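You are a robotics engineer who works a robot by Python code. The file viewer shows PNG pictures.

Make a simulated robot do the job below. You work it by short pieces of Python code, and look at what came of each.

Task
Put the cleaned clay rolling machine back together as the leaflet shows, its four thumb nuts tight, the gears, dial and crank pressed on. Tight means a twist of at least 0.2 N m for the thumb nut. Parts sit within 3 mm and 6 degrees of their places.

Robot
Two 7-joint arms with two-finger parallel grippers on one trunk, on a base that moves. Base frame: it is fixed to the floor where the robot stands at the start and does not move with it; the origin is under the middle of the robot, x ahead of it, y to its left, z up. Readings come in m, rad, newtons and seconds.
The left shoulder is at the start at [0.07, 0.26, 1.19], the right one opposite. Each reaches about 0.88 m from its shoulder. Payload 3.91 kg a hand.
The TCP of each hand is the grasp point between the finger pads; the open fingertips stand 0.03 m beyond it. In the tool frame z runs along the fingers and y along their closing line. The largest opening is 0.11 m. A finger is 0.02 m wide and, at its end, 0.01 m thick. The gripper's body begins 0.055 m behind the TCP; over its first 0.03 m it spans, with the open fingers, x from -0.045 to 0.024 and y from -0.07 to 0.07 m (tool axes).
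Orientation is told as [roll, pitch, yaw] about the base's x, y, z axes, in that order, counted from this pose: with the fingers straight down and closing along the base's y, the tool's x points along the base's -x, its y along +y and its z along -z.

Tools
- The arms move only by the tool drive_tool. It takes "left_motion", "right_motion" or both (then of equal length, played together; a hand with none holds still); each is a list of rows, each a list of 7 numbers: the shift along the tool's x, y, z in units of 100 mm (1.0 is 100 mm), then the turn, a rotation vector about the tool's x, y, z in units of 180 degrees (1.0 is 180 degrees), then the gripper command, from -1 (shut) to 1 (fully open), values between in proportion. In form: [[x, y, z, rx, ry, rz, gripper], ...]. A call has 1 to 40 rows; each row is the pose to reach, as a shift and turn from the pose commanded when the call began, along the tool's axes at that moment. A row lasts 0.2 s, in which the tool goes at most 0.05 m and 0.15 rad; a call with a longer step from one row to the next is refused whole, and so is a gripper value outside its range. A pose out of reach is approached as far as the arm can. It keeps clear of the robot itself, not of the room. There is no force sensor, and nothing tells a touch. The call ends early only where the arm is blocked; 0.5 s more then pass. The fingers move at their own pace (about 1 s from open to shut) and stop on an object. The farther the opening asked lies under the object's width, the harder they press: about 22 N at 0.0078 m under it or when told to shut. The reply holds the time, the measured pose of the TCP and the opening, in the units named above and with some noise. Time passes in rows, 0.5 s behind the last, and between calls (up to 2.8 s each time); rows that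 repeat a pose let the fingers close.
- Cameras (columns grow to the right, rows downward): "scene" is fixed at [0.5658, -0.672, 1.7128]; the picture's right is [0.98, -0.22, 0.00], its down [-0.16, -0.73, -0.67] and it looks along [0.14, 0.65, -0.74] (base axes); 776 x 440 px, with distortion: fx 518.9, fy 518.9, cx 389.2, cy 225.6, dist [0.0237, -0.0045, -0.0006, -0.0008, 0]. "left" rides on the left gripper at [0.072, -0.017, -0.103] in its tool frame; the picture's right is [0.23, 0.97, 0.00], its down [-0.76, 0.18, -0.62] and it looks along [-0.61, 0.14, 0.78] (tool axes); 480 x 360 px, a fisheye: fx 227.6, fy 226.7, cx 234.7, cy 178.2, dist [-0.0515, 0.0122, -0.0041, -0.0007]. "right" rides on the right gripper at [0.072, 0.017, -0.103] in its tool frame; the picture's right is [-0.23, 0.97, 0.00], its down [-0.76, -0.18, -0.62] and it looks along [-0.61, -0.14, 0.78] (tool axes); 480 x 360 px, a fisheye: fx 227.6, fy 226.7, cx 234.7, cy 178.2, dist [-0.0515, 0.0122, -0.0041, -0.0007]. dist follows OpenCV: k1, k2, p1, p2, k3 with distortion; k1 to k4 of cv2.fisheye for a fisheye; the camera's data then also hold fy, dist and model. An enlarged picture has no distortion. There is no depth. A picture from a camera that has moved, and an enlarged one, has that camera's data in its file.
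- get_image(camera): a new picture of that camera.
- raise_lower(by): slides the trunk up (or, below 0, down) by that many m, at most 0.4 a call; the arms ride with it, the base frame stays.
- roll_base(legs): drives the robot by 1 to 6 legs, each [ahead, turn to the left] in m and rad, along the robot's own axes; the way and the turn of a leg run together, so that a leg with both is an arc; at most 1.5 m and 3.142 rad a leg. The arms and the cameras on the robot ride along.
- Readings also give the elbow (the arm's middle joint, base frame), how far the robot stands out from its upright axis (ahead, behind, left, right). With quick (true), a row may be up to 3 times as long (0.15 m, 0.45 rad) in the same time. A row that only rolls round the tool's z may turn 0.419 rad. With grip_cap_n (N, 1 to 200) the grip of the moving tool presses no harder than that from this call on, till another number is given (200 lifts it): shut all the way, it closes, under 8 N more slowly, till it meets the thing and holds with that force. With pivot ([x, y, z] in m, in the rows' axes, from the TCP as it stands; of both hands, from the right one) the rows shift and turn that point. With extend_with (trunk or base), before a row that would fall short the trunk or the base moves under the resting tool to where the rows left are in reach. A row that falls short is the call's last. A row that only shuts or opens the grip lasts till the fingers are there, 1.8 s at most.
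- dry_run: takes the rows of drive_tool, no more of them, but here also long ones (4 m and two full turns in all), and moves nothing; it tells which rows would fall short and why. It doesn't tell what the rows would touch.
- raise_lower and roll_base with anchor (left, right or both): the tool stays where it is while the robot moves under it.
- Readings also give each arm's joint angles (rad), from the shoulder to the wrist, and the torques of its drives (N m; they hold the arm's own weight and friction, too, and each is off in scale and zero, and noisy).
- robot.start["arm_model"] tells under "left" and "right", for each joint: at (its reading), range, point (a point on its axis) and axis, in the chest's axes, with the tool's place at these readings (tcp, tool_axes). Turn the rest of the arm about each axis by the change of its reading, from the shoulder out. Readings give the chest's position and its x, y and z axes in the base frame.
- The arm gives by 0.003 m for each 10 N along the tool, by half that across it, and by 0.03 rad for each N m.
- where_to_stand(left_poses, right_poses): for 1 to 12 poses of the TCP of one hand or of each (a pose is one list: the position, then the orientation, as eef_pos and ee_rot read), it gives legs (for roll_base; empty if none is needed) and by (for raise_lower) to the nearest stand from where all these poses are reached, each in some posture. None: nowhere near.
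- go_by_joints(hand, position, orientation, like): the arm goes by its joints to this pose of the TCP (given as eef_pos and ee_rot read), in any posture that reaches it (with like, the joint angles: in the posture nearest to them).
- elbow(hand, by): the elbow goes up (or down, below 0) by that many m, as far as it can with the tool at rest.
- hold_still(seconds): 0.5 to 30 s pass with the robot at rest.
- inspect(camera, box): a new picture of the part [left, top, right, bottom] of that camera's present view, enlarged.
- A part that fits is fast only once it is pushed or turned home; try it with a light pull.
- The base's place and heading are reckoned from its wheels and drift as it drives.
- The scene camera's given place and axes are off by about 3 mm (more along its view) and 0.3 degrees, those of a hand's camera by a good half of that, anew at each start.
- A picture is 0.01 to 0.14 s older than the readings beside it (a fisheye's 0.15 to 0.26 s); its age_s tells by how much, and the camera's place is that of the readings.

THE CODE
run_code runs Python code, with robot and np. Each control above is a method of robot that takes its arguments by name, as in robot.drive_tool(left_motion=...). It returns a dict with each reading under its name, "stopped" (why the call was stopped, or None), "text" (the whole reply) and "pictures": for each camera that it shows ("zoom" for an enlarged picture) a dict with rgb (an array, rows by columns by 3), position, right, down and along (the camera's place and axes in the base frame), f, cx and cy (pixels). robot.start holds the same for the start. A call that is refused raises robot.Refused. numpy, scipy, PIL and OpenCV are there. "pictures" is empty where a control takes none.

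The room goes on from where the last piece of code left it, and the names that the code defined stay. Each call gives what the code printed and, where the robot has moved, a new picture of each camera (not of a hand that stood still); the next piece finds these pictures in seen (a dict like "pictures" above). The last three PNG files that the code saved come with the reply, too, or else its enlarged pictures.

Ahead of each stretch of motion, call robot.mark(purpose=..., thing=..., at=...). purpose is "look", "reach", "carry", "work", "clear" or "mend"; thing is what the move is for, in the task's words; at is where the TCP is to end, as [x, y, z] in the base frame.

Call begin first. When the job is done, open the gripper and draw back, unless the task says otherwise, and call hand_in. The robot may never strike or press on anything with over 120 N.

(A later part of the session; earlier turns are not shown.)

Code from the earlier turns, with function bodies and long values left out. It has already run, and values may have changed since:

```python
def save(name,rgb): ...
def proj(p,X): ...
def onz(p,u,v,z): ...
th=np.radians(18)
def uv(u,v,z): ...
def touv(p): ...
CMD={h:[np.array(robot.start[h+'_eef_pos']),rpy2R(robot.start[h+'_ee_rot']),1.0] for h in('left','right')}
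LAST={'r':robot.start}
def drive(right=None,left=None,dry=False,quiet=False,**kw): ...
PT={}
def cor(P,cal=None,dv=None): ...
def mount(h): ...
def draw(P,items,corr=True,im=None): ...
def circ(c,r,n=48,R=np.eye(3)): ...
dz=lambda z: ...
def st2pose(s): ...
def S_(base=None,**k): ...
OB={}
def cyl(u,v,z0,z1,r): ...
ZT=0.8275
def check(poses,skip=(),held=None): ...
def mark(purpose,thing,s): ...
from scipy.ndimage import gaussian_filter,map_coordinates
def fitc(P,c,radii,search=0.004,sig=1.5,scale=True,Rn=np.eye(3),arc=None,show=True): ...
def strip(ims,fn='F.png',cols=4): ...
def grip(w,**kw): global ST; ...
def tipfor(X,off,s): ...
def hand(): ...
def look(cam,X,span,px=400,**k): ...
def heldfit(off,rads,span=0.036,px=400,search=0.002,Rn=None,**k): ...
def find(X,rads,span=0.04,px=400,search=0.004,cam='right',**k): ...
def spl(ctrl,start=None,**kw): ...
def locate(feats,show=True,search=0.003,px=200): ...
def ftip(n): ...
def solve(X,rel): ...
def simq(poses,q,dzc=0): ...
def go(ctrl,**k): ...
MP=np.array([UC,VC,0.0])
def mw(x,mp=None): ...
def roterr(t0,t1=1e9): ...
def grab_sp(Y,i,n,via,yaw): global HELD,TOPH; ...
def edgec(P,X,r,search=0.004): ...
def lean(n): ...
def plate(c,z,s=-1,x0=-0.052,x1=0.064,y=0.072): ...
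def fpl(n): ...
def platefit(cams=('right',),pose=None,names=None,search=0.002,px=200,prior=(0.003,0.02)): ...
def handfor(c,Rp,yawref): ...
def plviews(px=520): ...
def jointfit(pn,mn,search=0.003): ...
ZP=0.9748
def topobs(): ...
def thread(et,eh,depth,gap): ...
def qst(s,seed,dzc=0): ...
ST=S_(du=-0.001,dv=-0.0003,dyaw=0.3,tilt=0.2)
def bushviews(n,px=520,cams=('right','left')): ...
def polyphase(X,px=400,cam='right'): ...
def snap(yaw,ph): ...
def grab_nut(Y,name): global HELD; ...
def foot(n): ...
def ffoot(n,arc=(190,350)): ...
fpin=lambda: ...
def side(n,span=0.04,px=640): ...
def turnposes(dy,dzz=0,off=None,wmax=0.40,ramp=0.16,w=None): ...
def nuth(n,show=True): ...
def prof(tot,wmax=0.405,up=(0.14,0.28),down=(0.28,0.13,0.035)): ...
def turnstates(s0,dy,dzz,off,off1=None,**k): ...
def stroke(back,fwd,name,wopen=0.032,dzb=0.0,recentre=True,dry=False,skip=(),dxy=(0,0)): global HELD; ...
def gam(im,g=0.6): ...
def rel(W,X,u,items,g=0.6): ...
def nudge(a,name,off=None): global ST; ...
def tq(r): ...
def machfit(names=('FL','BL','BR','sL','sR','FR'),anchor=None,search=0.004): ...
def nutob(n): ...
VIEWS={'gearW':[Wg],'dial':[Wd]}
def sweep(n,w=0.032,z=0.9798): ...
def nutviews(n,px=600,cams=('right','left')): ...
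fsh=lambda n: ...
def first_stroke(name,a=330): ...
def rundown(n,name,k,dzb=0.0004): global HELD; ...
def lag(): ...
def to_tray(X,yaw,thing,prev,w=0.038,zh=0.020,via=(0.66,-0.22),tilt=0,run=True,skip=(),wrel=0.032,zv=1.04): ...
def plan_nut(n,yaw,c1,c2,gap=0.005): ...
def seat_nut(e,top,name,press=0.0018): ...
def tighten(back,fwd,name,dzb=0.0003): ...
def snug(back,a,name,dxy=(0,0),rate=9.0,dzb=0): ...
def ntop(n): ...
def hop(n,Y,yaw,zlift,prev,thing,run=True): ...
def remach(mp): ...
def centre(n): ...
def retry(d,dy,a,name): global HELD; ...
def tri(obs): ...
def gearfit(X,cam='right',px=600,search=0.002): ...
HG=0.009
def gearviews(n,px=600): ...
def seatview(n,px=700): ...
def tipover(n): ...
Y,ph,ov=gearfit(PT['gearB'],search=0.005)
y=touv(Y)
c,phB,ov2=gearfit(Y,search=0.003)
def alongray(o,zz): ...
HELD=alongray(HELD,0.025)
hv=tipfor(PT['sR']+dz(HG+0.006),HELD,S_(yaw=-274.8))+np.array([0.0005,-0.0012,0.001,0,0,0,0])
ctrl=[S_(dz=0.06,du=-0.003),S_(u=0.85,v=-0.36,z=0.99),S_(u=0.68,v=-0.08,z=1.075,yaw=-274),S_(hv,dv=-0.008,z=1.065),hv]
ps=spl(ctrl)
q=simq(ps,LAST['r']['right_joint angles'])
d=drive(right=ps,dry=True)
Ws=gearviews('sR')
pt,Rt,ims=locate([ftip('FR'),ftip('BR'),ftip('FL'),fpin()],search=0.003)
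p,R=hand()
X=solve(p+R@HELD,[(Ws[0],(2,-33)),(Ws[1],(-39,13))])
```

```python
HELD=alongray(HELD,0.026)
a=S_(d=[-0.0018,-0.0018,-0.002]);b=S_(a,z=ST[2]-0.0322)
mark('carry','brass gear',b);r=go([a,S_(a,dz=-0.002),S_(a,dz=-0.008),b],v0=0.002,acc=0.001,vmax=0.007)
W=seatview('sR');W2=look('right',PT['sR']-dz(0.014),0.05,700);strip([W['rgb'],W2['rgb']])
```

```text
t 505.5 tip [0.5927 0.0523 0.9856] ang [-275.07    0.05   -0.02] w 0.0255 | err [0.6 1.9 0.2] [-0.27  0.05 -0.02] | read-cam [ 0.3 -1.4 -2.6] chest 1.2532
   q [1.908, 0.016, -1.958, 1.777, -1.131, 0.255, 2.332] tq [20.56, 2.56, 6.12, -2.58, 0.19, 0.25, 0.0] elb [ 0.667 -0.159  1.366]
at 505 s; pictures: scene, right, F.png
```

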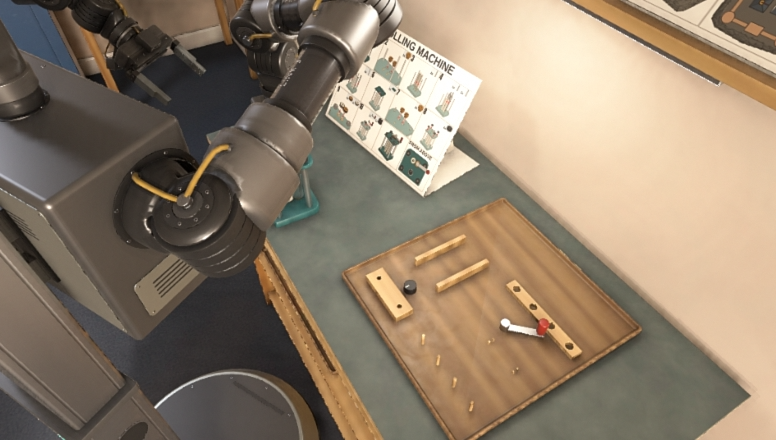

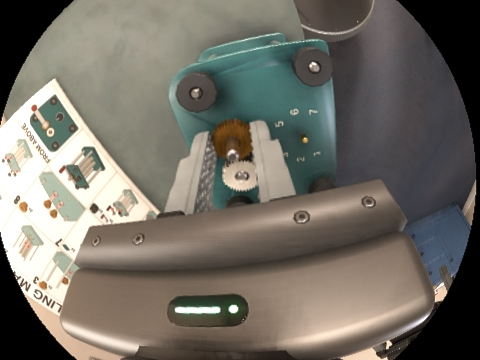

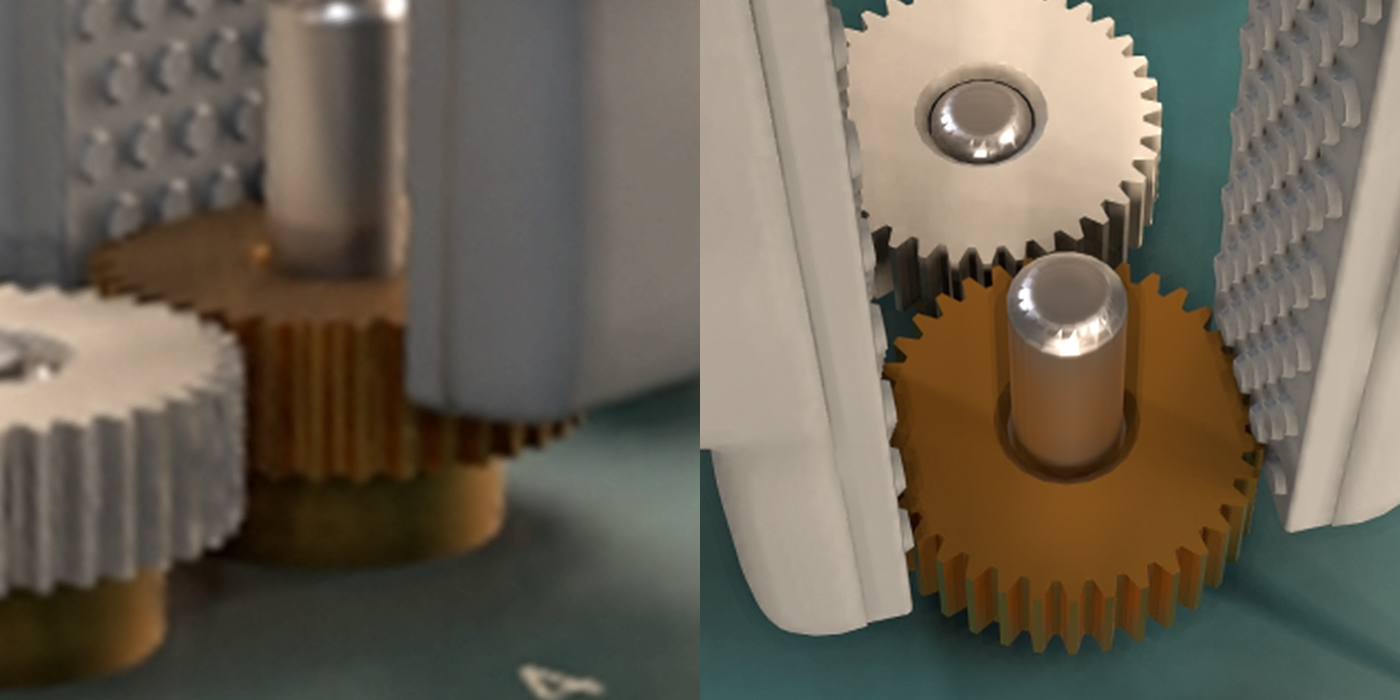

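```python
def tipover(h0):
    p,R=hand();c,ph,ov=gearfit(p+R@HELD,search=0.002);P=look('right',c+dz(h0/2),0.026,520);Q=cor(P)
    u2,k2,ov2=fitc(P,c+dz(h0),[0.0025,(0.004,-0.0015)],search=0.0015,scale=False,sig=1.5)
    Jz=(proj(Q,c+dz(h0+1e-3))-proj(Q,c+dz(h0)));d=u2-proj(Q,c+dz(h0));print('tip over gear',round(h0*1000+d@Jz/(Jz@Jz),2),'side',round(d[0]/22,2),'held',np.round(R.T@(c-p)*1000,2));return draw(P,[circ(c,.0051)],im=ov2)
o0=tipover(0.016);Z0=ST[2]
b=S_(dz=-0.006);mark('work','brass gear',b);r=go([b],v0=0.002,acc=0.001,vmax=0.003)
o1=tipover(0.016);W1=seatview('sR',520)
b=S_(z=Z0+0.0030);mark('work','brass gear',b);r=go([b],v0=0.003,acc=0.002,vmax=0.005)
o2=tipover(0.016);W2=seatview('sR',520);strip([o0,o1,o2,W1['rgb'],W2['rgb']],cols=3)
```

```text
gear [0.5921 0.0514 0.9894] phase 4.0 r 13.13
tip over gear 16.99 side -0.04 held [-0.93  0.04 26.  ]
t 506.5 tip [0.5926 0.0514 0.9838] ang [-275.05   -0.19    0.15] w 0.0256 | err [0.5 1.  4.4] [-0.25 -0.19  0.15] | read-cam [ 0.5 -0.5 -0.2] chest 1.2533
   q [1.904, 0.017, -1.96, 1.778, -1.129, 0.246, 2.332] tq [15.65, 1.42, 3.37, -1.74, 0.18, 0.12, -0.05] elb [ 0.666 -0.161  1.365]
gear [0.5922 0.0522 0.9834] phase 3.66 r 13.42
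tip over gear 16.77 side 0.1 held [-1.82  0.04 26.  ]
t 507.5 tip [0.5911 0.0516 0.9852] ang [-275.02   -0.01   -0.02] w 0.0255 | err [-0.9  1.2 -3.2] [-0.22 -0.01 -0.02] | read-cam [ 2.5 -0.6 -0.7] chest 1.253
   q [1.908, 0.017, -1.955, 1.78, -1.134, 0.253, 2.334] tq [23.2, 3.07, 7.5, -2.76, -0.06, 0.31, -0.02] elb [ 0.666 -0.162  1.368]
gear [0.5925 0.0528 0.9924] phase 3.36 r 13.53
tip over gear 16.84 side 0.08 held [-2.38 -0.17 26.  ]
at 507 s; pictures: scene, F.png
```

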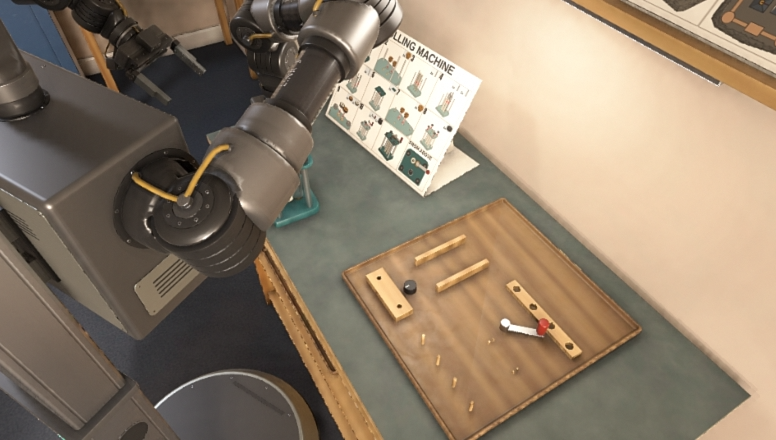

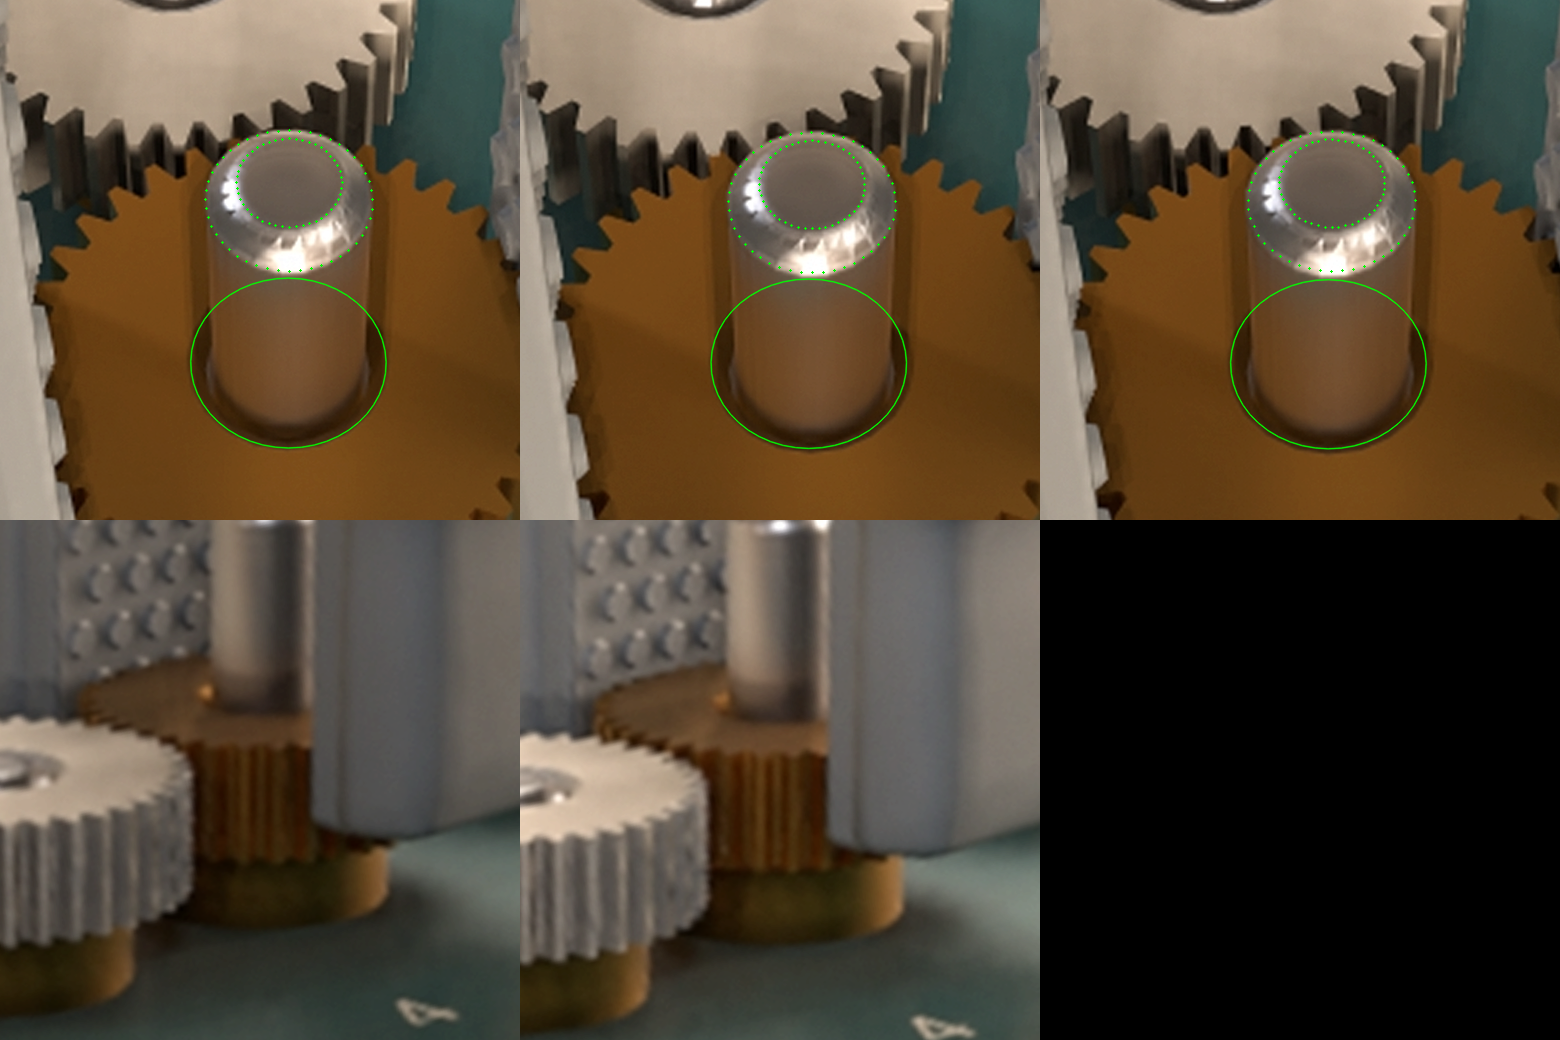

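```python
a=touv(PT['sR']);OB['gB']=cyl(a[0],a[1],0.9804,0.9905,0.014)
s1=S_(dz=-0.0022);s0=S_(s1,w=0.034)
y=touv(PT['BL']);e=S_(s0,u=y[0]-0.0012,v=y[1]-0.0012,z=0.9808,yaw=-274,w=0.034)
ctrl=[S_(s0,z=1.003),S_(s0,z=1.016,dv=0.012,du=0.002),S_(e,z=1.016,dv=-0.010),S_(e,z=1.003),e]
ps=spl(ctrl,start=s0,vmax=0.03,acc=0.006);print(len(ps));sv=list(CMD['right']);CMD['right']=list(st2pose(s0));check(ps);CMD['right']=sv
d=drive(right=[st2pose(s0)]+ps,dry=True);assert 'every row' in d['text']
mark('clear','brass gear',s0);go([s0],poses=[st2pose(s1),st2pose(s1),st2pose(s0)])
mark('reach','second thumb nut',e);r=go(ctrl,poses=ps)
d,dy,ov=centre('BL');W,im=side('BL',px=400);strip([ov,im])
```

```text
8
clear {'BL': (12.9, 'tip'), 'BR': (23.8, 'tip'), 'scR': (25.4, 'tip'), 'rL': (23.7, 'tip'), 'rR': (12.2, 'tip'), 'sBL': (17.1, 'tip'), 'top': (6.0, 'tip'), 'dpin': (23.4, 'tip'), 'uR': (12.5, 'tip'), 'uL': (19.5, 'tip'), 'nBL': (3.5, 'tip'), 'nBR': (14.4, 'tip'), 'gW': (12.9, 'tip'), 'gB': (2.6, 'tip')}
dry 9 every row is in reach
t 508.3 tip [0.5927 0.0518 0.9849] ang [-275.      0.34   -0.18] w 0.0339 | err [ 0.6  1.3 -1.3] [-0.2   0.34 -0.18] | read-cam [ 0.7 -0.7 -0.6] chest 1.2528
   q [1.906, 0.014, -1.957, 1.772, -1.136, 0.262, 2.328] tq [21.19, 1.98, 6.25, -3.15, 0.04, 0.15, -0.11] elb [ 0.666 -0.157  1.367]
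t 510.4 tip [0.6078 0.1203 0.9799] ang [-274.2     0.07   -0.03] w 0.0339 | err [ 0.2  0.4 -0.9] [-0.2   0.07 -0.03] | read-cam [ 1.3  1.5 -1.9] chest 1.2528
   q [1.871, -0.148, -1.995, 1.426, -1.147, 0.361, 2.155] tq [21.36, 3.51, 5.79, -3.71, 0.17, 0.08, -0.11] elb [ 0.634 -0.111  1.348]
found [0.6094 0.1197 0.9878] shift [ 0.6 -1.4  0. ] scale 1.021
offset [ 1.77 -0.18] dyaw 0.0
at 510 s; pictures: scene, right, F.png
```

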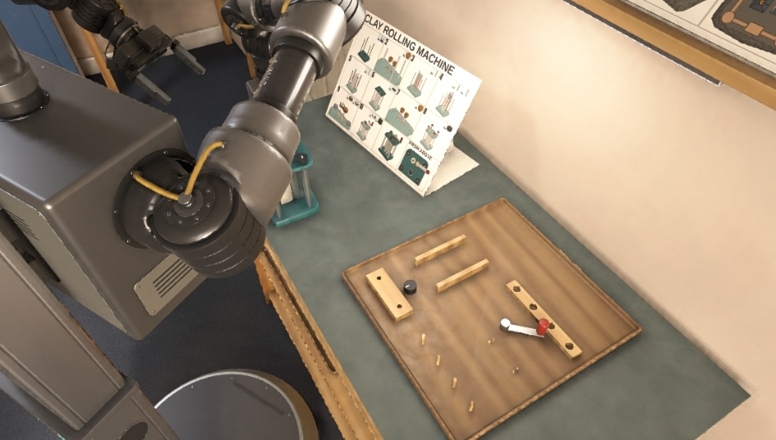

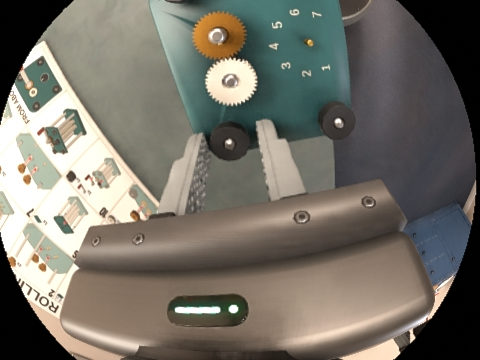

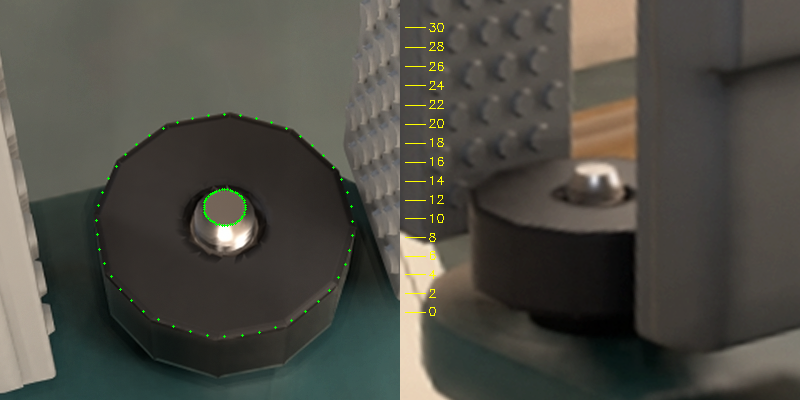

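```python
r,l=retry((0.0015,-0.0008),0,24,'second thumb nut');h,ov=nuth('BL');strip([ov])
```

```text
t 512.1 tip [0.6083 0.1198 0.9804] ang [-297.4     0.21   -0.25] w 0.0242 | err [-0.8  0.7 -0.4] [ 0.6   0.21 -0.25] | read-cam [ 0.5  1.6 -1.5] chest 1.2542
   q [1.836, -0.134, -1.943, 1.408, -1.208, 0.328, 2.525] tq [22.27, 4.55, 5.47, -4.09, -0.47, -0.39, 0.2] elb [ 0.639 -0.11   1.342]
held [ 0.44  0.23 21.  ] was [ 0.   0.2 21. ] scale 1.003
twist 0.247 lag 0.0
nut top over tip mm -2.6 side mm -0.0 scale 1.001
at 512 s; pictures: scene, right, F.png
```

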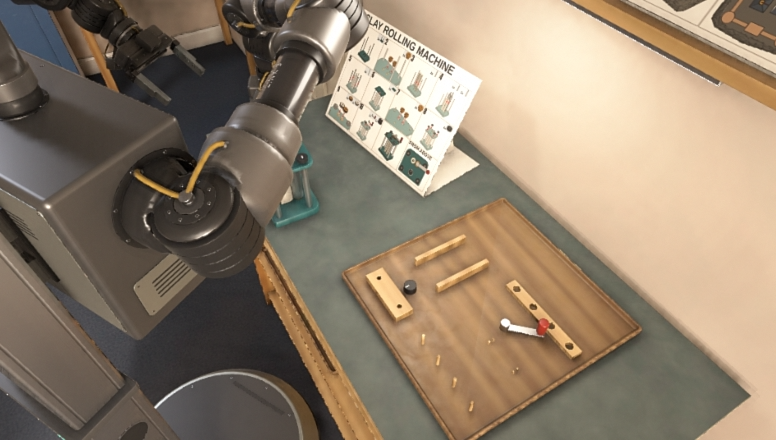

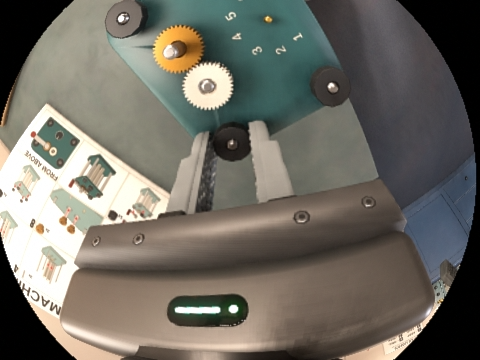

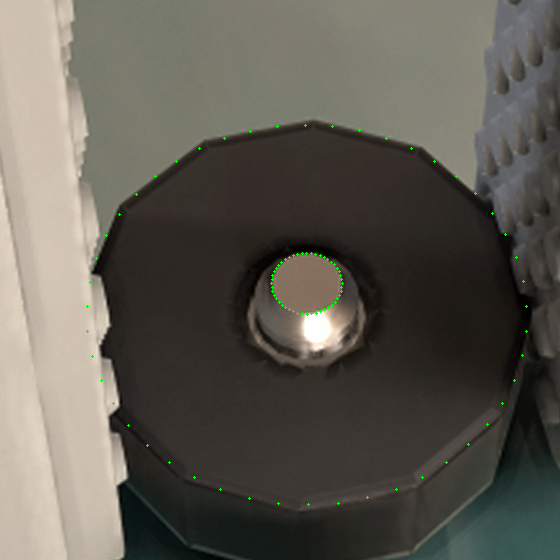

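```python
def more(a,name):
    ss=[S_(dyaw=-a*f) for f in np.cumsum([.25,.33,.3,.11,.01])]
    mark('work',name,ss[-1]);r=go([ss[-1]],poses=[st2pose(s) for s in ss]);l=lag();print('twist',round(tq(r),3),'lag',l);return r,l
r,l=more(20,'second thumb nut');h,ov=nuth('BL');strip([ov])
```

```text
t 513.3 tip [0.6097 0.1206 0.9784] ang [-317.73    0.17    0.19] w 0.0253 | err [ 0.5  1.5 -2.4] [0.27 0.17 0.19] | read-cam [ 1.3 -0.7  1.4] chest 1.2574
   q [1.805, -0.131, -1.897, 1.391, -1.262, 0.293, 2.854] tq [21.23, 2.75, 6.14, -2.41, -0.19, 0.4, 0.09] elb [ 0.642 -0.109  1.333]
held [ 0.87  0.18 21.  ] was [ 0.   0.2 21. ] scale 1.013
twist 0.137 lag 13.0
nut top over tip mm -2.74 side mm -0.03 scale 1.013
at 513 s; pictures: scene, right, F.png
```

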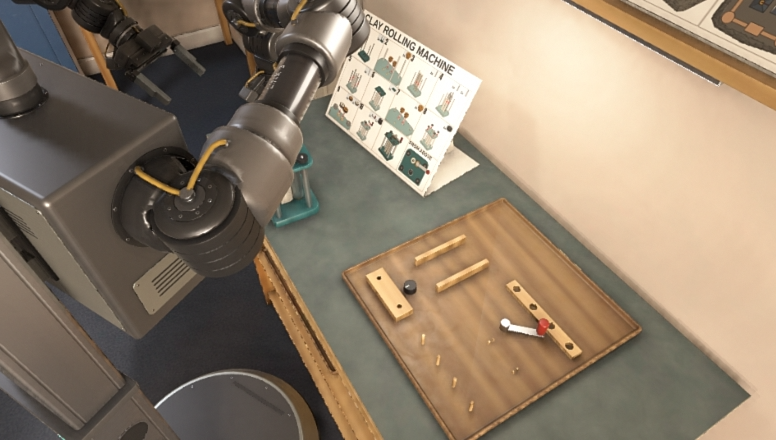

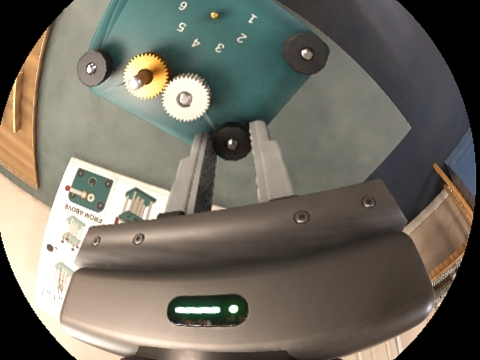

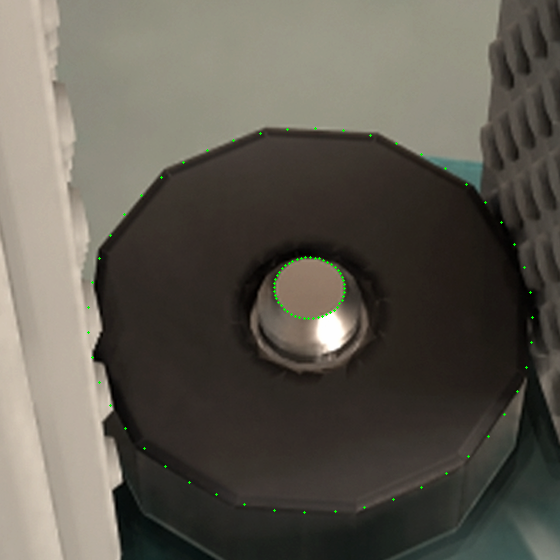

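```python
Y,ov=find(ntop('BR'),[0.0125,(0.002,0.0025)],span=0.04,search=0.004);ph=polyphase(Y);print(ph)
save('F.png',ov)
y=touv(PT['BR']);yw=snap(-262,ph[0]+1);print(yw)
s0=S_(w=0.032);e=S_(u=y[0]+0.0003,v=y[1]-0.0006,z=0.9810,yaw=yw,w=0.033);dyw=yw-ST[3]
ctrl=[S_(s0,z=1.01),S_(s0,z=1.033,dv=-0.02,du=0.004,dyaw=dyw*.2),S_(e,z=1.033,dv=0.012,du=0.004,dyaw=-dyw*.1),S_(e,z=1.008),e]
ps=spl(ctrl,start=s0,vmax=0.035,acc=0.008);print(len(ps));sv=list(CMD['right']);CMD['right']=list(st2pose(s0));check(ps);CMD['right']=sv
d=drive(right=[st2pose(s0)]+ps,dry=True)
```

```text
found [0.5987 0.0114 0.9878] shift [-4.3 -1.8  0. ] scale 0.985
(np.float64(26.0), 0.0121)
-273.0
12
clear {'BL': (11.3, 'tip'), 'BR': (13.2, 'tip'), 'rL': (21.5, 'tip'), 'rR': (24.7, 'tip'), 'sBL': (20.7, 'tip'), 'sBR': (17.5, 'tip'), 'top': (6.2, 'tip'), 'uR': (20.8, 'tip'), 'uL': (16.3, 'tip'), 'nBL': (1.5, 'tip'), 'nBR': (3.8, 'tip'), 'gW': (11.3, 'tip'), 'gB': (16.6, 'tip')}
dry 13 every row is in reach
at 513 s; pictures: scene, F.png
```

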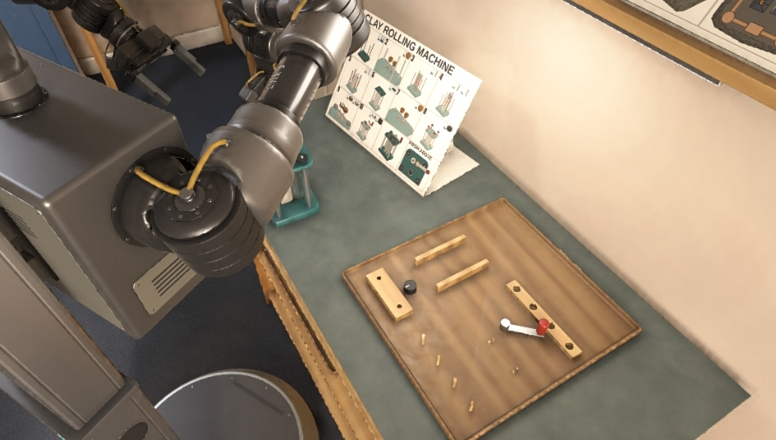

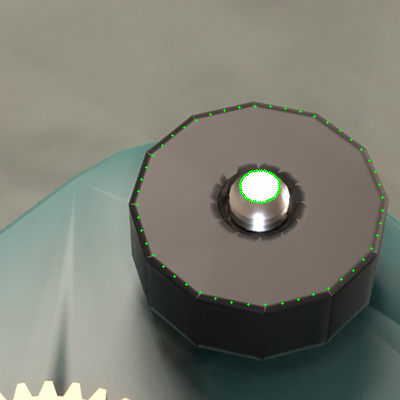

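```python
mp=machfit(names=('FL','BR','sL','FR'),anchor=('BL',np.array([0.6095,0.1198])),search=0.005);remach(mp)
print(touv(PT['BR']))
```

```text
mp [0.5692 0.0684] -3.6534091017383763 cam [-0.1  1.  -1.2] res [ 0.6  0.7  1.8  0.7 -1.  -5.1 -0.9 -0.3 -0.1  0.9 -1.   0.1  0.3]
machine [0.5692 0.0684] -3.6534091017383763
[0.6026 0.0122 0.9903]
at 513 s; pictures: G.png
```

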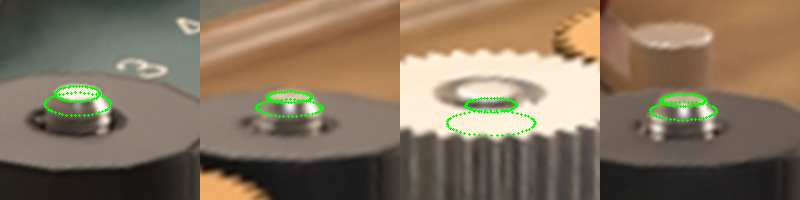

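```python
y=touv(PT['BR']);yw=-272
s0=S_(w=0.033);e=S_(u=y[0]-0.0003,v=y[1]-0.0006,z=0.9810,yaw=yw,w=0.037);dyw=yw-ST[3]
ctrl=[S_(s0,z=1.01),S_(s0,z=1.033,dv=-0.02,du=0.004,dyaw=dyw*.2),S_(e,z=1.033,dv=0.012,du=0.004,dyaw=-dyw*.1),S_(e,z=1.008),e]
mark('clear','second thumb nut',s0);grip(0.033)
mark('reach','fourth thumb nut',e);r=go(ctrl,vmax=0.035,acc=0.008)
d,dy,ov=centre('BR');W,im=side('BR',px=400);strip([ov,im])
```

```text
t 514.0 tip [0.6102 0.1204 0.9781] ang [-318.28    0.18    0.24] w 0.0331 | err [ 1.1  1.3 -2.7] [-0.28  0.18  0.24] | read-cam [ 1.4 -0.   0.8] chest 1.2574
   q [1.803, -0.127, -1.895, 1.393, -1.265, 0.29, 2.864] tq [21.63, 2.67, 6.19, -3.04, 0.16, 0.16, -0.12] elb [ 0.641 -0.111  1.334]
t 516.5 tip [0.6039 0.0132 0.9796] ang [-272.38    0.25    0.04] w 0.0369 | err [ 1.6  1.6 -1.4] [-0.38  0.25  0.04] | read-cam [-1.2  0.2 -0.8] chest 1.255
   q [1.908, 0.108, -1.981, 1.895, -1.121, 0.206, 2.297] tq [20.35, 1.19, 6.06, -2.72, 0.17, 0.01, -0.06] elb [ 0.683 -0.19   1.37 ]
found [0.6022 0.01   0.9878] shift [-0.4 -2.2  0. ] scale 0.99
offset [-0.13 -1.59] dyaw 1.0
at 517 s; pictures: scene, right, F.png
```

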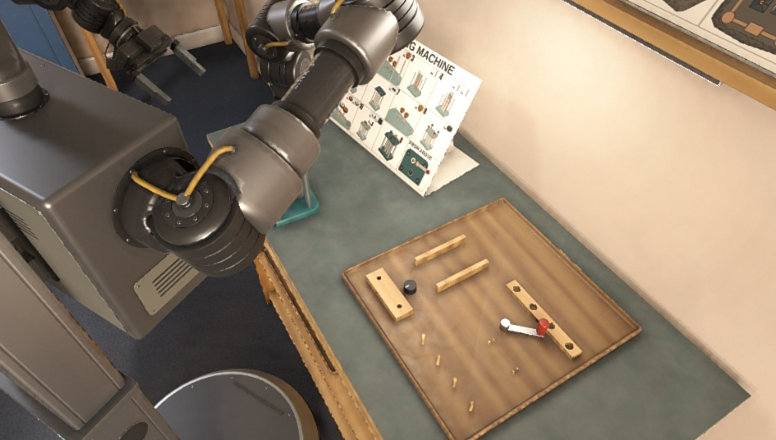

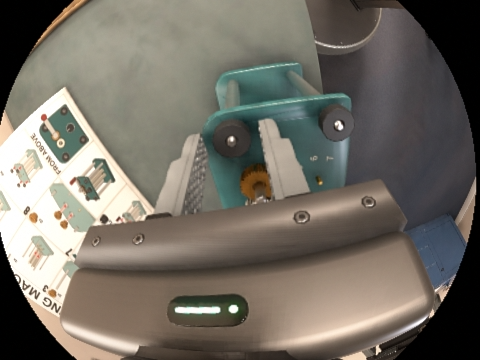

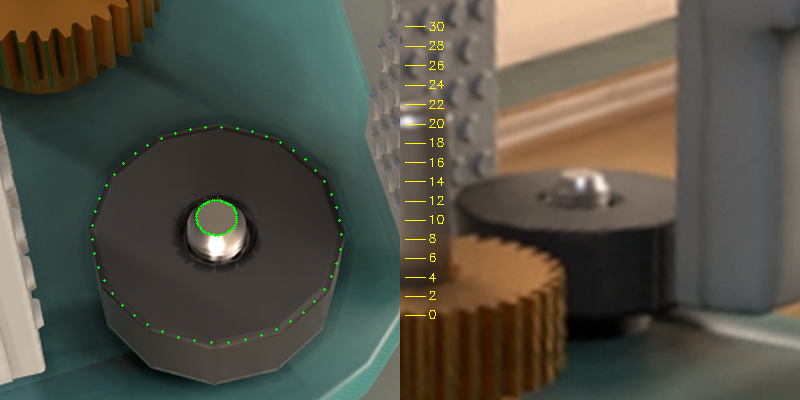

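```python
def retry(d,dy,a,name,dzz=0):
    global HELD
    s1=S_(d=[d[0],d[1],dzz],dyaw=dy);s2=S_(s1,w=0);fr=np.cumsum([.25,.33,.3,.11,.01])
    ss=[s1,s2]+[S_(s2,dyaw=-a*f) for f in fr];HELD=np.array([0,0.0002,0.021])
    mark('work',name,ss[-1]);r=go([ss[-1]],poses=[st2pose(s) for s in ss]);l=lag();print('twist',round(tq(r),3),'lag',l);return r,l
r,l=retry((0.0,-0.0009),1,25,'fourth thumb nut',dzz=-0.0013);h,ov=nuth('BR');strip([ov])
```

```text
t 518.4 tip [0.6026 0.0112 0.9789] ang [-295.64    0.55    0.06] w 0.0244 | err [ 0.2  0.5 -0.8] [0.36 0.55 0.06] | read-cam [ 0.5 -0.1 -1.3] chest 1.255
   q [1.873, 0.12, -1.934, 1.888, -1.176, 0.192, 2.693] tq [20.14, 2.24, 6.48, -2.72, 0.1, 0.05, 0.2] elb [ 0.69  -0.192  1.362]
held [-0.82 -0.03 21.  ] was [ 0.   0.2 21. ] scale 0.989
twist 0.247 lag 8.0
nut top over tip mm -2.7 side mm -0.2 scale 0.998
at 518 s; pictures: scene, right, F.png
```

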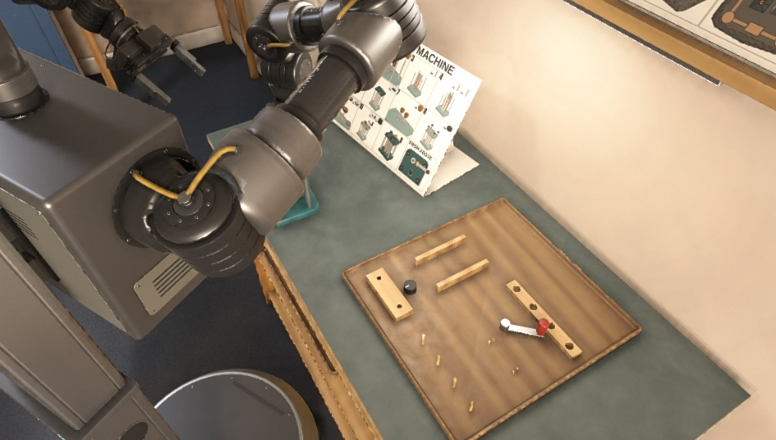

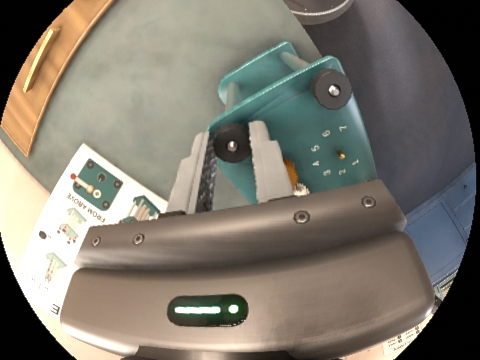

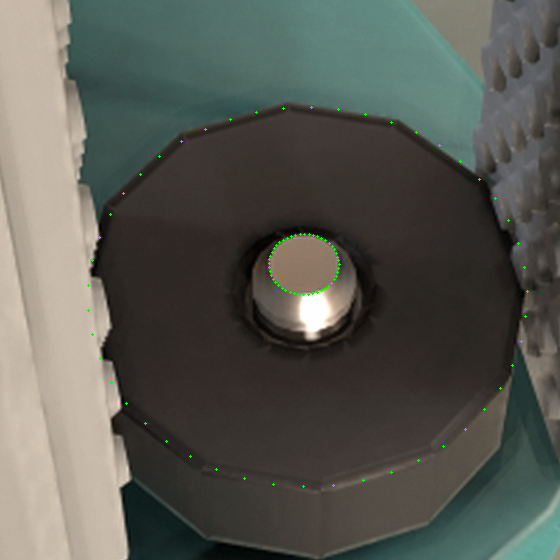

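```python
P=VIEWS['dial'][0];ims=[]
Ps=look('scene',PT['dial'],0.05,500)
u1,k1,o1=fitc(P,onz(cor(P),286,232,0.8435),[0.0118],search=0.001)
Yd=onz(cor(P),*u1,0.8435);print(touv(Yd),k1*11.8)
def markdir(P,C):
    im=P['rgb'].astype(float).min(2);Q=cor(P);a=np.radians(np.arange(0,360,0.5));g=0
    for rr in np.arange(0.005,0.0101,0.001):
        q=proj(Q,C+np.c_[rr*np.cos(a+th),rr*np.sin(a+th),0*a]);g=g+map_coordinates(im,[q[:,1],q[:,0]],order=1)
    w=np.clip(g-(g.max()+np.median(g))/2,0,None);return np.degrees(np.angle((w*np.exp(1j*a)).sum()))%360
print('mark',markdir(P,Yd))
strip([draw(P,[circ(Yd,.012),circ(np.r_[Yd[:2],ZT],.012)]),draw(Ps,[circ(Yd,.012),circ(np.r_[Yd[:2],ZT],.012)])])
```

```text
[ 0.6838 -0.2983  0.8435] 12.385690464032342
mark 184.51668097759955
at 518 s; pictures: F.png
```

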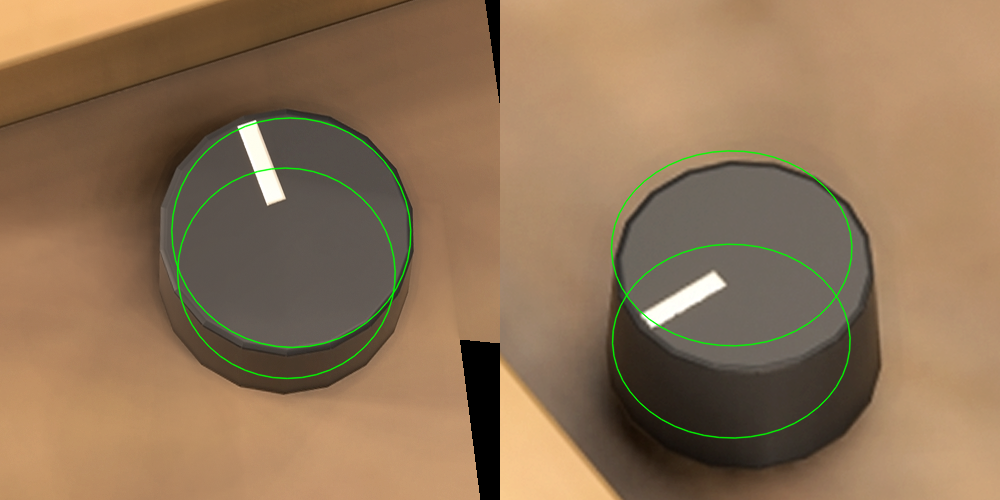

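```python
PT['dial']=uv(0.6835,-0.2995,0.8440)
y=touv(PT['dial']);hv=S_(u=y[0],v=y[1],z=y[2]+0.020,yaw=-178,w=0.044);s0=S_(w=0.033);y0=ST[3]
ctrl=[S_(s0,dz=0.04),S_(s0,z=1.035,dv=-0.06,du=0.02,dyaw=15,w=0.044),S_(hv,v=-0.24,z=0.99,yaw=-205),S_(hv,z=0.91,yaw=-180),hv]
ps=spl(ctrl,start=s0);print(len(ps));sv=list(CMD['right']);CMD['right']=list(st2pose(s0));check(ps);CMD['right']=sv
q=simq(ps,LAST['r']['right_joint angles']);print('J2max',q[:,1].max(),q[:,3].max(),np.round(q[-1],2));d=drive(right=[st2pose(s0)]+ps,dry=True);assert 'every row' in d['text']
mark('clear','fourth thumb nut',s0);grip(0.033);mark('reach','dial',hv);r=go(ctrl)
P=look('right',PT['dial'],0.06,700);Ps=look('scene',PT['dial'],0.09,700)
its=[circ(PT['dial'],.0125),circ(np.r_[PT['dial'][:2],ZT],.014)]
strip([draw(P,its),draw(Ps,its)])
```

```text
20
clear {'BR': (12.6, 'tip'), 'rR': (20.0, 'fing'), 'sBR': (21.2, 'tip'), 'top': (10.8, 'tip'), 'uR': (15.3, 'tip'), 'rack': (25.5, 'tip'), 'nBR': (3.0, 'tip'), 'gB': (11.3, 'tip'), 'dial': (20.6, 'tip')}
J2max 0.9554266159395322 2.2746329424370466 [ 1.69  0.95 -2.29  2.15 -1.   -0.26 -0.01  0.  ]
dry 21 every row is in reach
t 519.3 tip [0.6019 0.0114 0.9787] ang [-295.89    0.06    0.1 ] w 0.0333 | err [-0.5  0.7 -1. ] [0.11 0.06 0.1 ] | read-cam [ 1.1  0.1 -1.4] chest 1.255
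   q [1.873, 0.124, -1.932, 1.899, -1.175, 0.18, 2.702] tq [20.19, 2.08, 6.64, -2.08, 0.1, 0.01, -0.01] elb [ 0.689 -0.192  1.355]
t 523.6 tip [ 0.6843 -0.2992  0.8637] ang [-178.28   -0.1    -0.24] w 0.0442 | err [ 0.8  0.3 -0.3] [-0.28 -0.1  -0.24] | read-cam [-1.6 -0.2 -1.4] chest 1.2499
   q [1.707, 0.988, -2.168, 2.199, -1.131, -0.211, 0.033] tq [15.08, -1.02, 5.58, 0.36, 0.22, -0.03, -0.03] elb [ 0.703 -0.509  1.264]
at 524 s; pictures: scene, right, F.png
```

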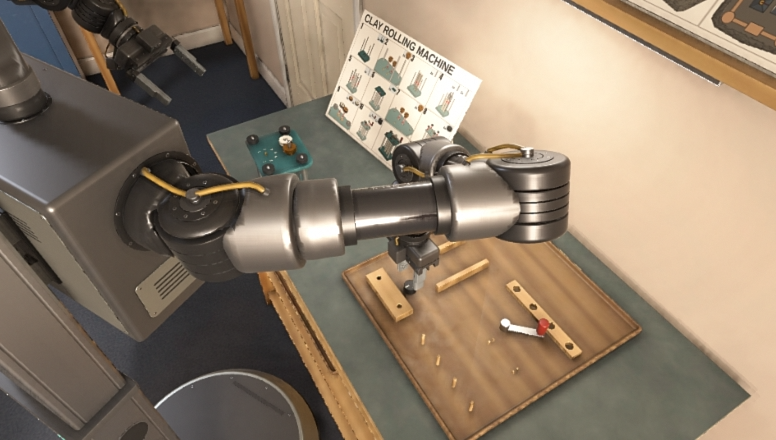

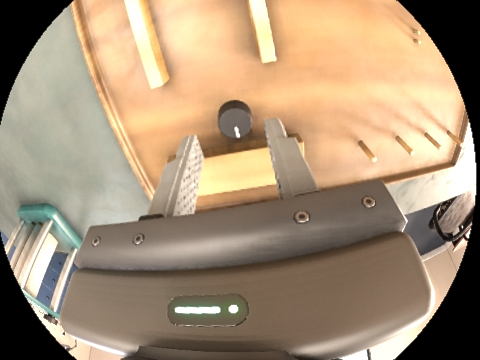

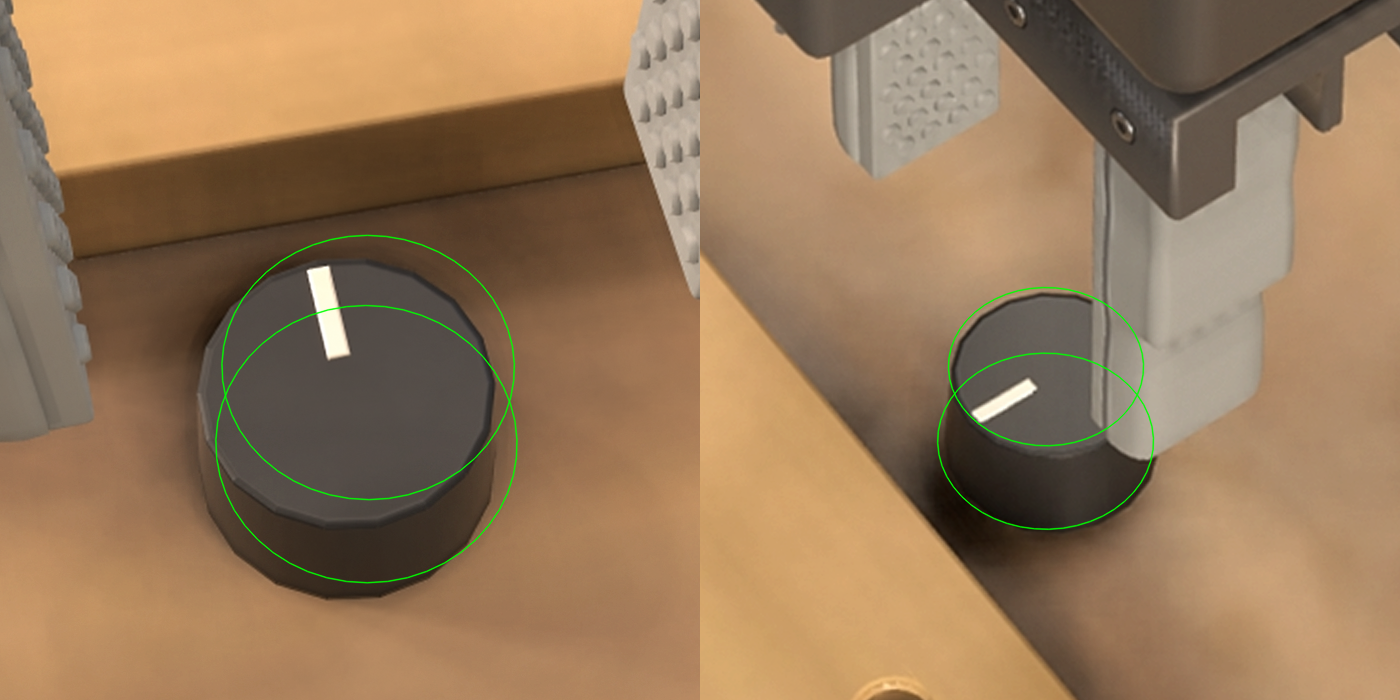

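```python
X0=onz(cor(P),347,393,0.8428)
Y,ov=find(X0,[0.0124],span=0.04,search=0.001);Pm=look('right',Y,0.04,500);md=markdir(Pm,Y);print('mark',md)
y=touv(Y);yw=md-360
r=go([S_(u=y[0],v=y[1],dz=-0.008,yaw=yw),S_(u=y[0],v=y[1],z=0.8322,yaw=yw)]);r=grip(0)
p,R=hand();HELD,ov2=heldfit(R.T@(Y-p),[0.0124],search=0.0015);Pm=look('right',p+R@HELD,0.045,500);md=markdir(Pm,p+R@HELD);print('mark',md,'rel',md-ST[3]);MREL=md-ST[3]
OB.pop('dial');strip([ov,ov2,Pm['rgb']])
```

```text
found [ 0.6849 -0.302   0.8428] shift [-0.5 -0.3  0. ] scale 0.996
mark 180.14837715396772
t 524.7 tip [ 0.6853 -0.3013  0.8333] ang [-179.93   -0.18   -0.18] w 0.0442 | err [0.4 0.6 1.1] [-0.07 -0.18 -0.18] | read-cam [ 1.2 -0.8 -1.9] chest 1.2499
   q [1.616, 0.979, -2.173, 2.129, -1.07, -0.262, -0.003] tq [14.85, -0.68, 5.55, 0.77, 0.17, -0.02, 0.0] elb [ 0.707 -0.504  1.243]
t 525.5 tip [ 0.6853 -0.3012  0.8332] ang [-179.91   -0.18   -0.18] w 0.0257 | err [0.4 0.8 1. ] [-0.06 -0.18 -0.18] | read-cam [ 1.2 -0.8 -1.9] chest 1.2499
   q [1.616, 0.977, -2.173, 2.129, -1.07, -0.262, -0.003] tq [14.84, -0.83, 5.47, 0.34, 0.12, 0.03, -0.06] elb [ 0.707 -0.504  1.243]
held [-2.09  0.51 19.4 ] was [ 0.   0.  19.4] scale 0.998
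mark 180.05070305255606 rel 359.90232589858834
at 526 s; pictures: scene, right, F.png
```

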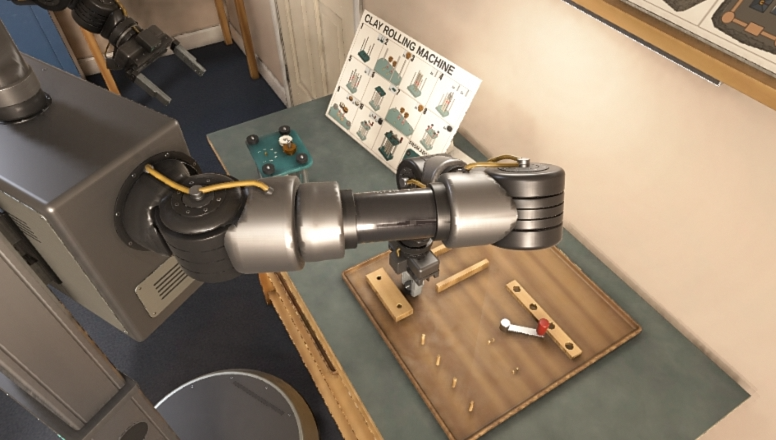

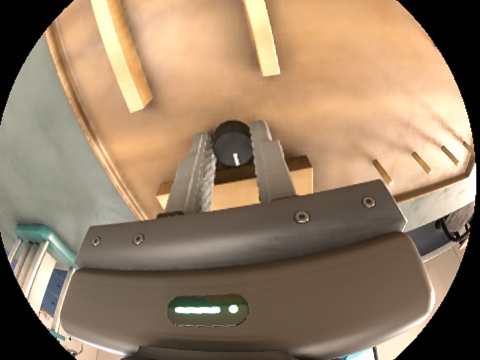

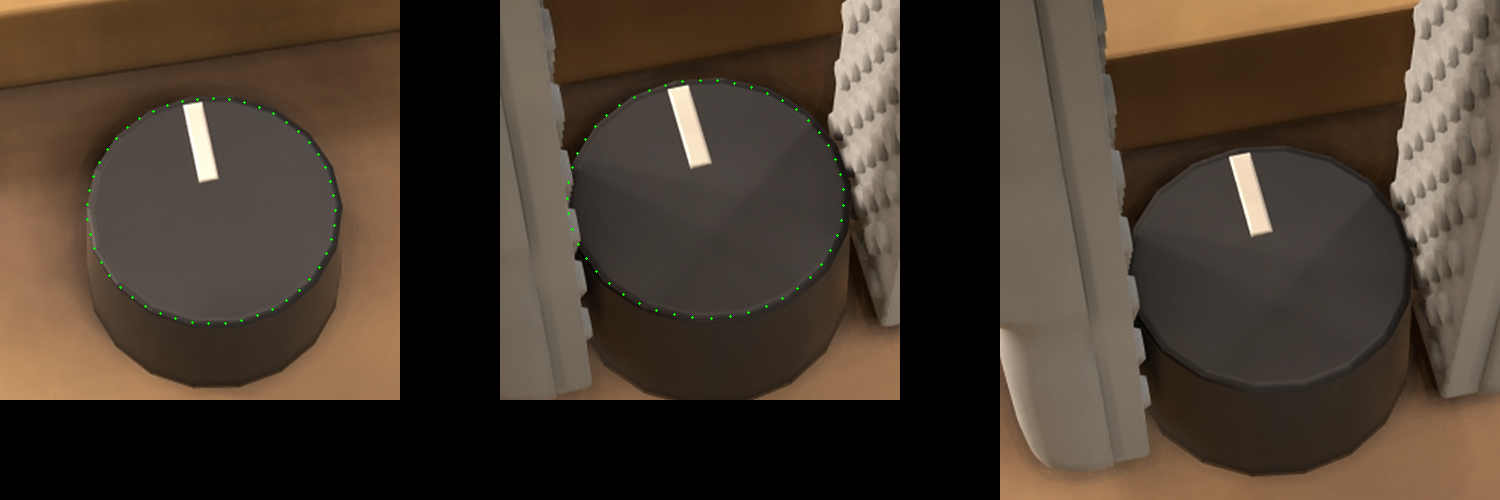

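```python
mp=machfit(names=('FL','BL','BR','FR'),anchor=('BR',np.array([0.6026,0.0115])),search=0.004);remach(mp)
for k,n in(('gW','sL'),('gB','sR')): a=touv(PT[n]);OB[k]=cyl(a[0],a[1],0.9804,0.9905,0.014)
HD=0.015;PT['dp']=fpin()[0];yw=np.degrees(MP[2])
hv=tipfor(PT['dp']+dz(HD+0.006),HELD,S_(yaw=yw));y0=ST[3]
ctrl=[S_(dz=0.06),S_(u=0.68,v=-0.22,z=0.97,yaw=-135),S_(u=0.60,v=-0.05,z=1.055,yaw=-45),S_(hv,dv=-0.008,z=1.045,yaw=yw-3),hv]
ps=spl(ctrl);print(len(ps));check(ps,held=(HELD+[0,0,0.002],HELD+[0,0,0.004],0.014,0.026))
q=simq(ps,LAST['r']['right_joint angles']);print('J2max',q[:,1].max(),q[:,3].max(),np.round(q[-1],2));d=drive(right=ps,dry=True);assert 'every row' in d['text']
mark('carry','dial',hv);r=go(ctrl,poses=ps)
def dialviews(px=700):
    p,R=hand();X=p+R@HELD;T=PT['dp'];B=T.copy();B[2]=ZP
    it=[circ(X,.0124),circ(X-dz(HD),.0138),(circ(T,.0013),(255,0,0)),(circ(B,.002),(255,0,0))]
    Ws=[look(c_,T+dz(0.004),0.05,px) for c_ in('right','left')];strip([draw(W,it) for W in Ws])
    for W in Ws: print('top',np.round(proj(cor(W),X),1),'bottom',np.round(proj(cor(W),X-dz(HD)),1),'tip',np.round(proj(cor(W),T),1),'foot',np.round(proj(cor(W),B),1))
    return Ws
Ws=dialviews()
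pt,Rt,ims=locate([ftip('FR'),ftip('FL'),ftip('BR'),ftip('BL')],search=0.003)
print('dial top - pin',np.round(touv(pt+Rt@HELD-PT['dp'])*1000,2));strip(ims,'G.png',6)
```

```text
mp [0.5691 0.0679] -3.602914893811464 cam [-0.   1.6 -1.4] res [-0.4  0.4  0.4  0.6  0.2 -0.  -0.2 -8.5 -0.   1.3 -1.1  0.1  0.3]
machine [0.5691 0.0679] -3.602914893811464
28
clear {'rack': (10.2, 'held'), 'battens': (26.7, 'tip'), 'top': (10.7, 'held'), 'nFR': (18.8, 'tip'), 'gB': (25.0, 'held'), 'FR': (27.9, 'tip'), 'scR': (23.9, 'held'), 'gW': (25.0, 'held'), 'scL': (23.9, 'held'), 'dpin': (2.6, 'held'), 'nFL': (19.8, 'tip'), 'FL': (28.9, 'tip')}
J2max 0.973728161041652 2.2590571935918233 [ 1.89 -0.09 -1.95  1.81 -1.1   0.21 -2.27  0.  ]
dry 28 every row is in reach
t 531.3 tip [0.5422 0.0702 0.9914] ang [-3.88 -0.12  0.24] w 0.0257 | err [ 0.1  1.1 -1.4] [-0.27 -0.12  0.24] | read-cam [ 1.  -0.9 -0.9] chest 1.2509
   q [1.941, -0.087, -1.922, 1.81, -1.119, 0.272, -2.26] tq [19.56, 3.12, 6.25, -3.14, 0.15, -0.02, -0.03] elb [ 0.64  -0.13   1.375]
top [371.2 240.6] bottom [370.8 351.7] tip [370.7 391.1] foot [370.5 437.4]
top [333.9 101.9] bottom [334.2 303.1] tip [334.4 382.1] foot [334.6 481.2]
true-cmd at tip [ 0.92 -1.5   1.5 ] rot [31.4 15.7 13.1] res [ 7.4  1.8 12.3  7.2]
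dial top - pin [ 1.03 -1.79 22.57]
at 531 s; pictures: scene, right, F.png, G.png
```

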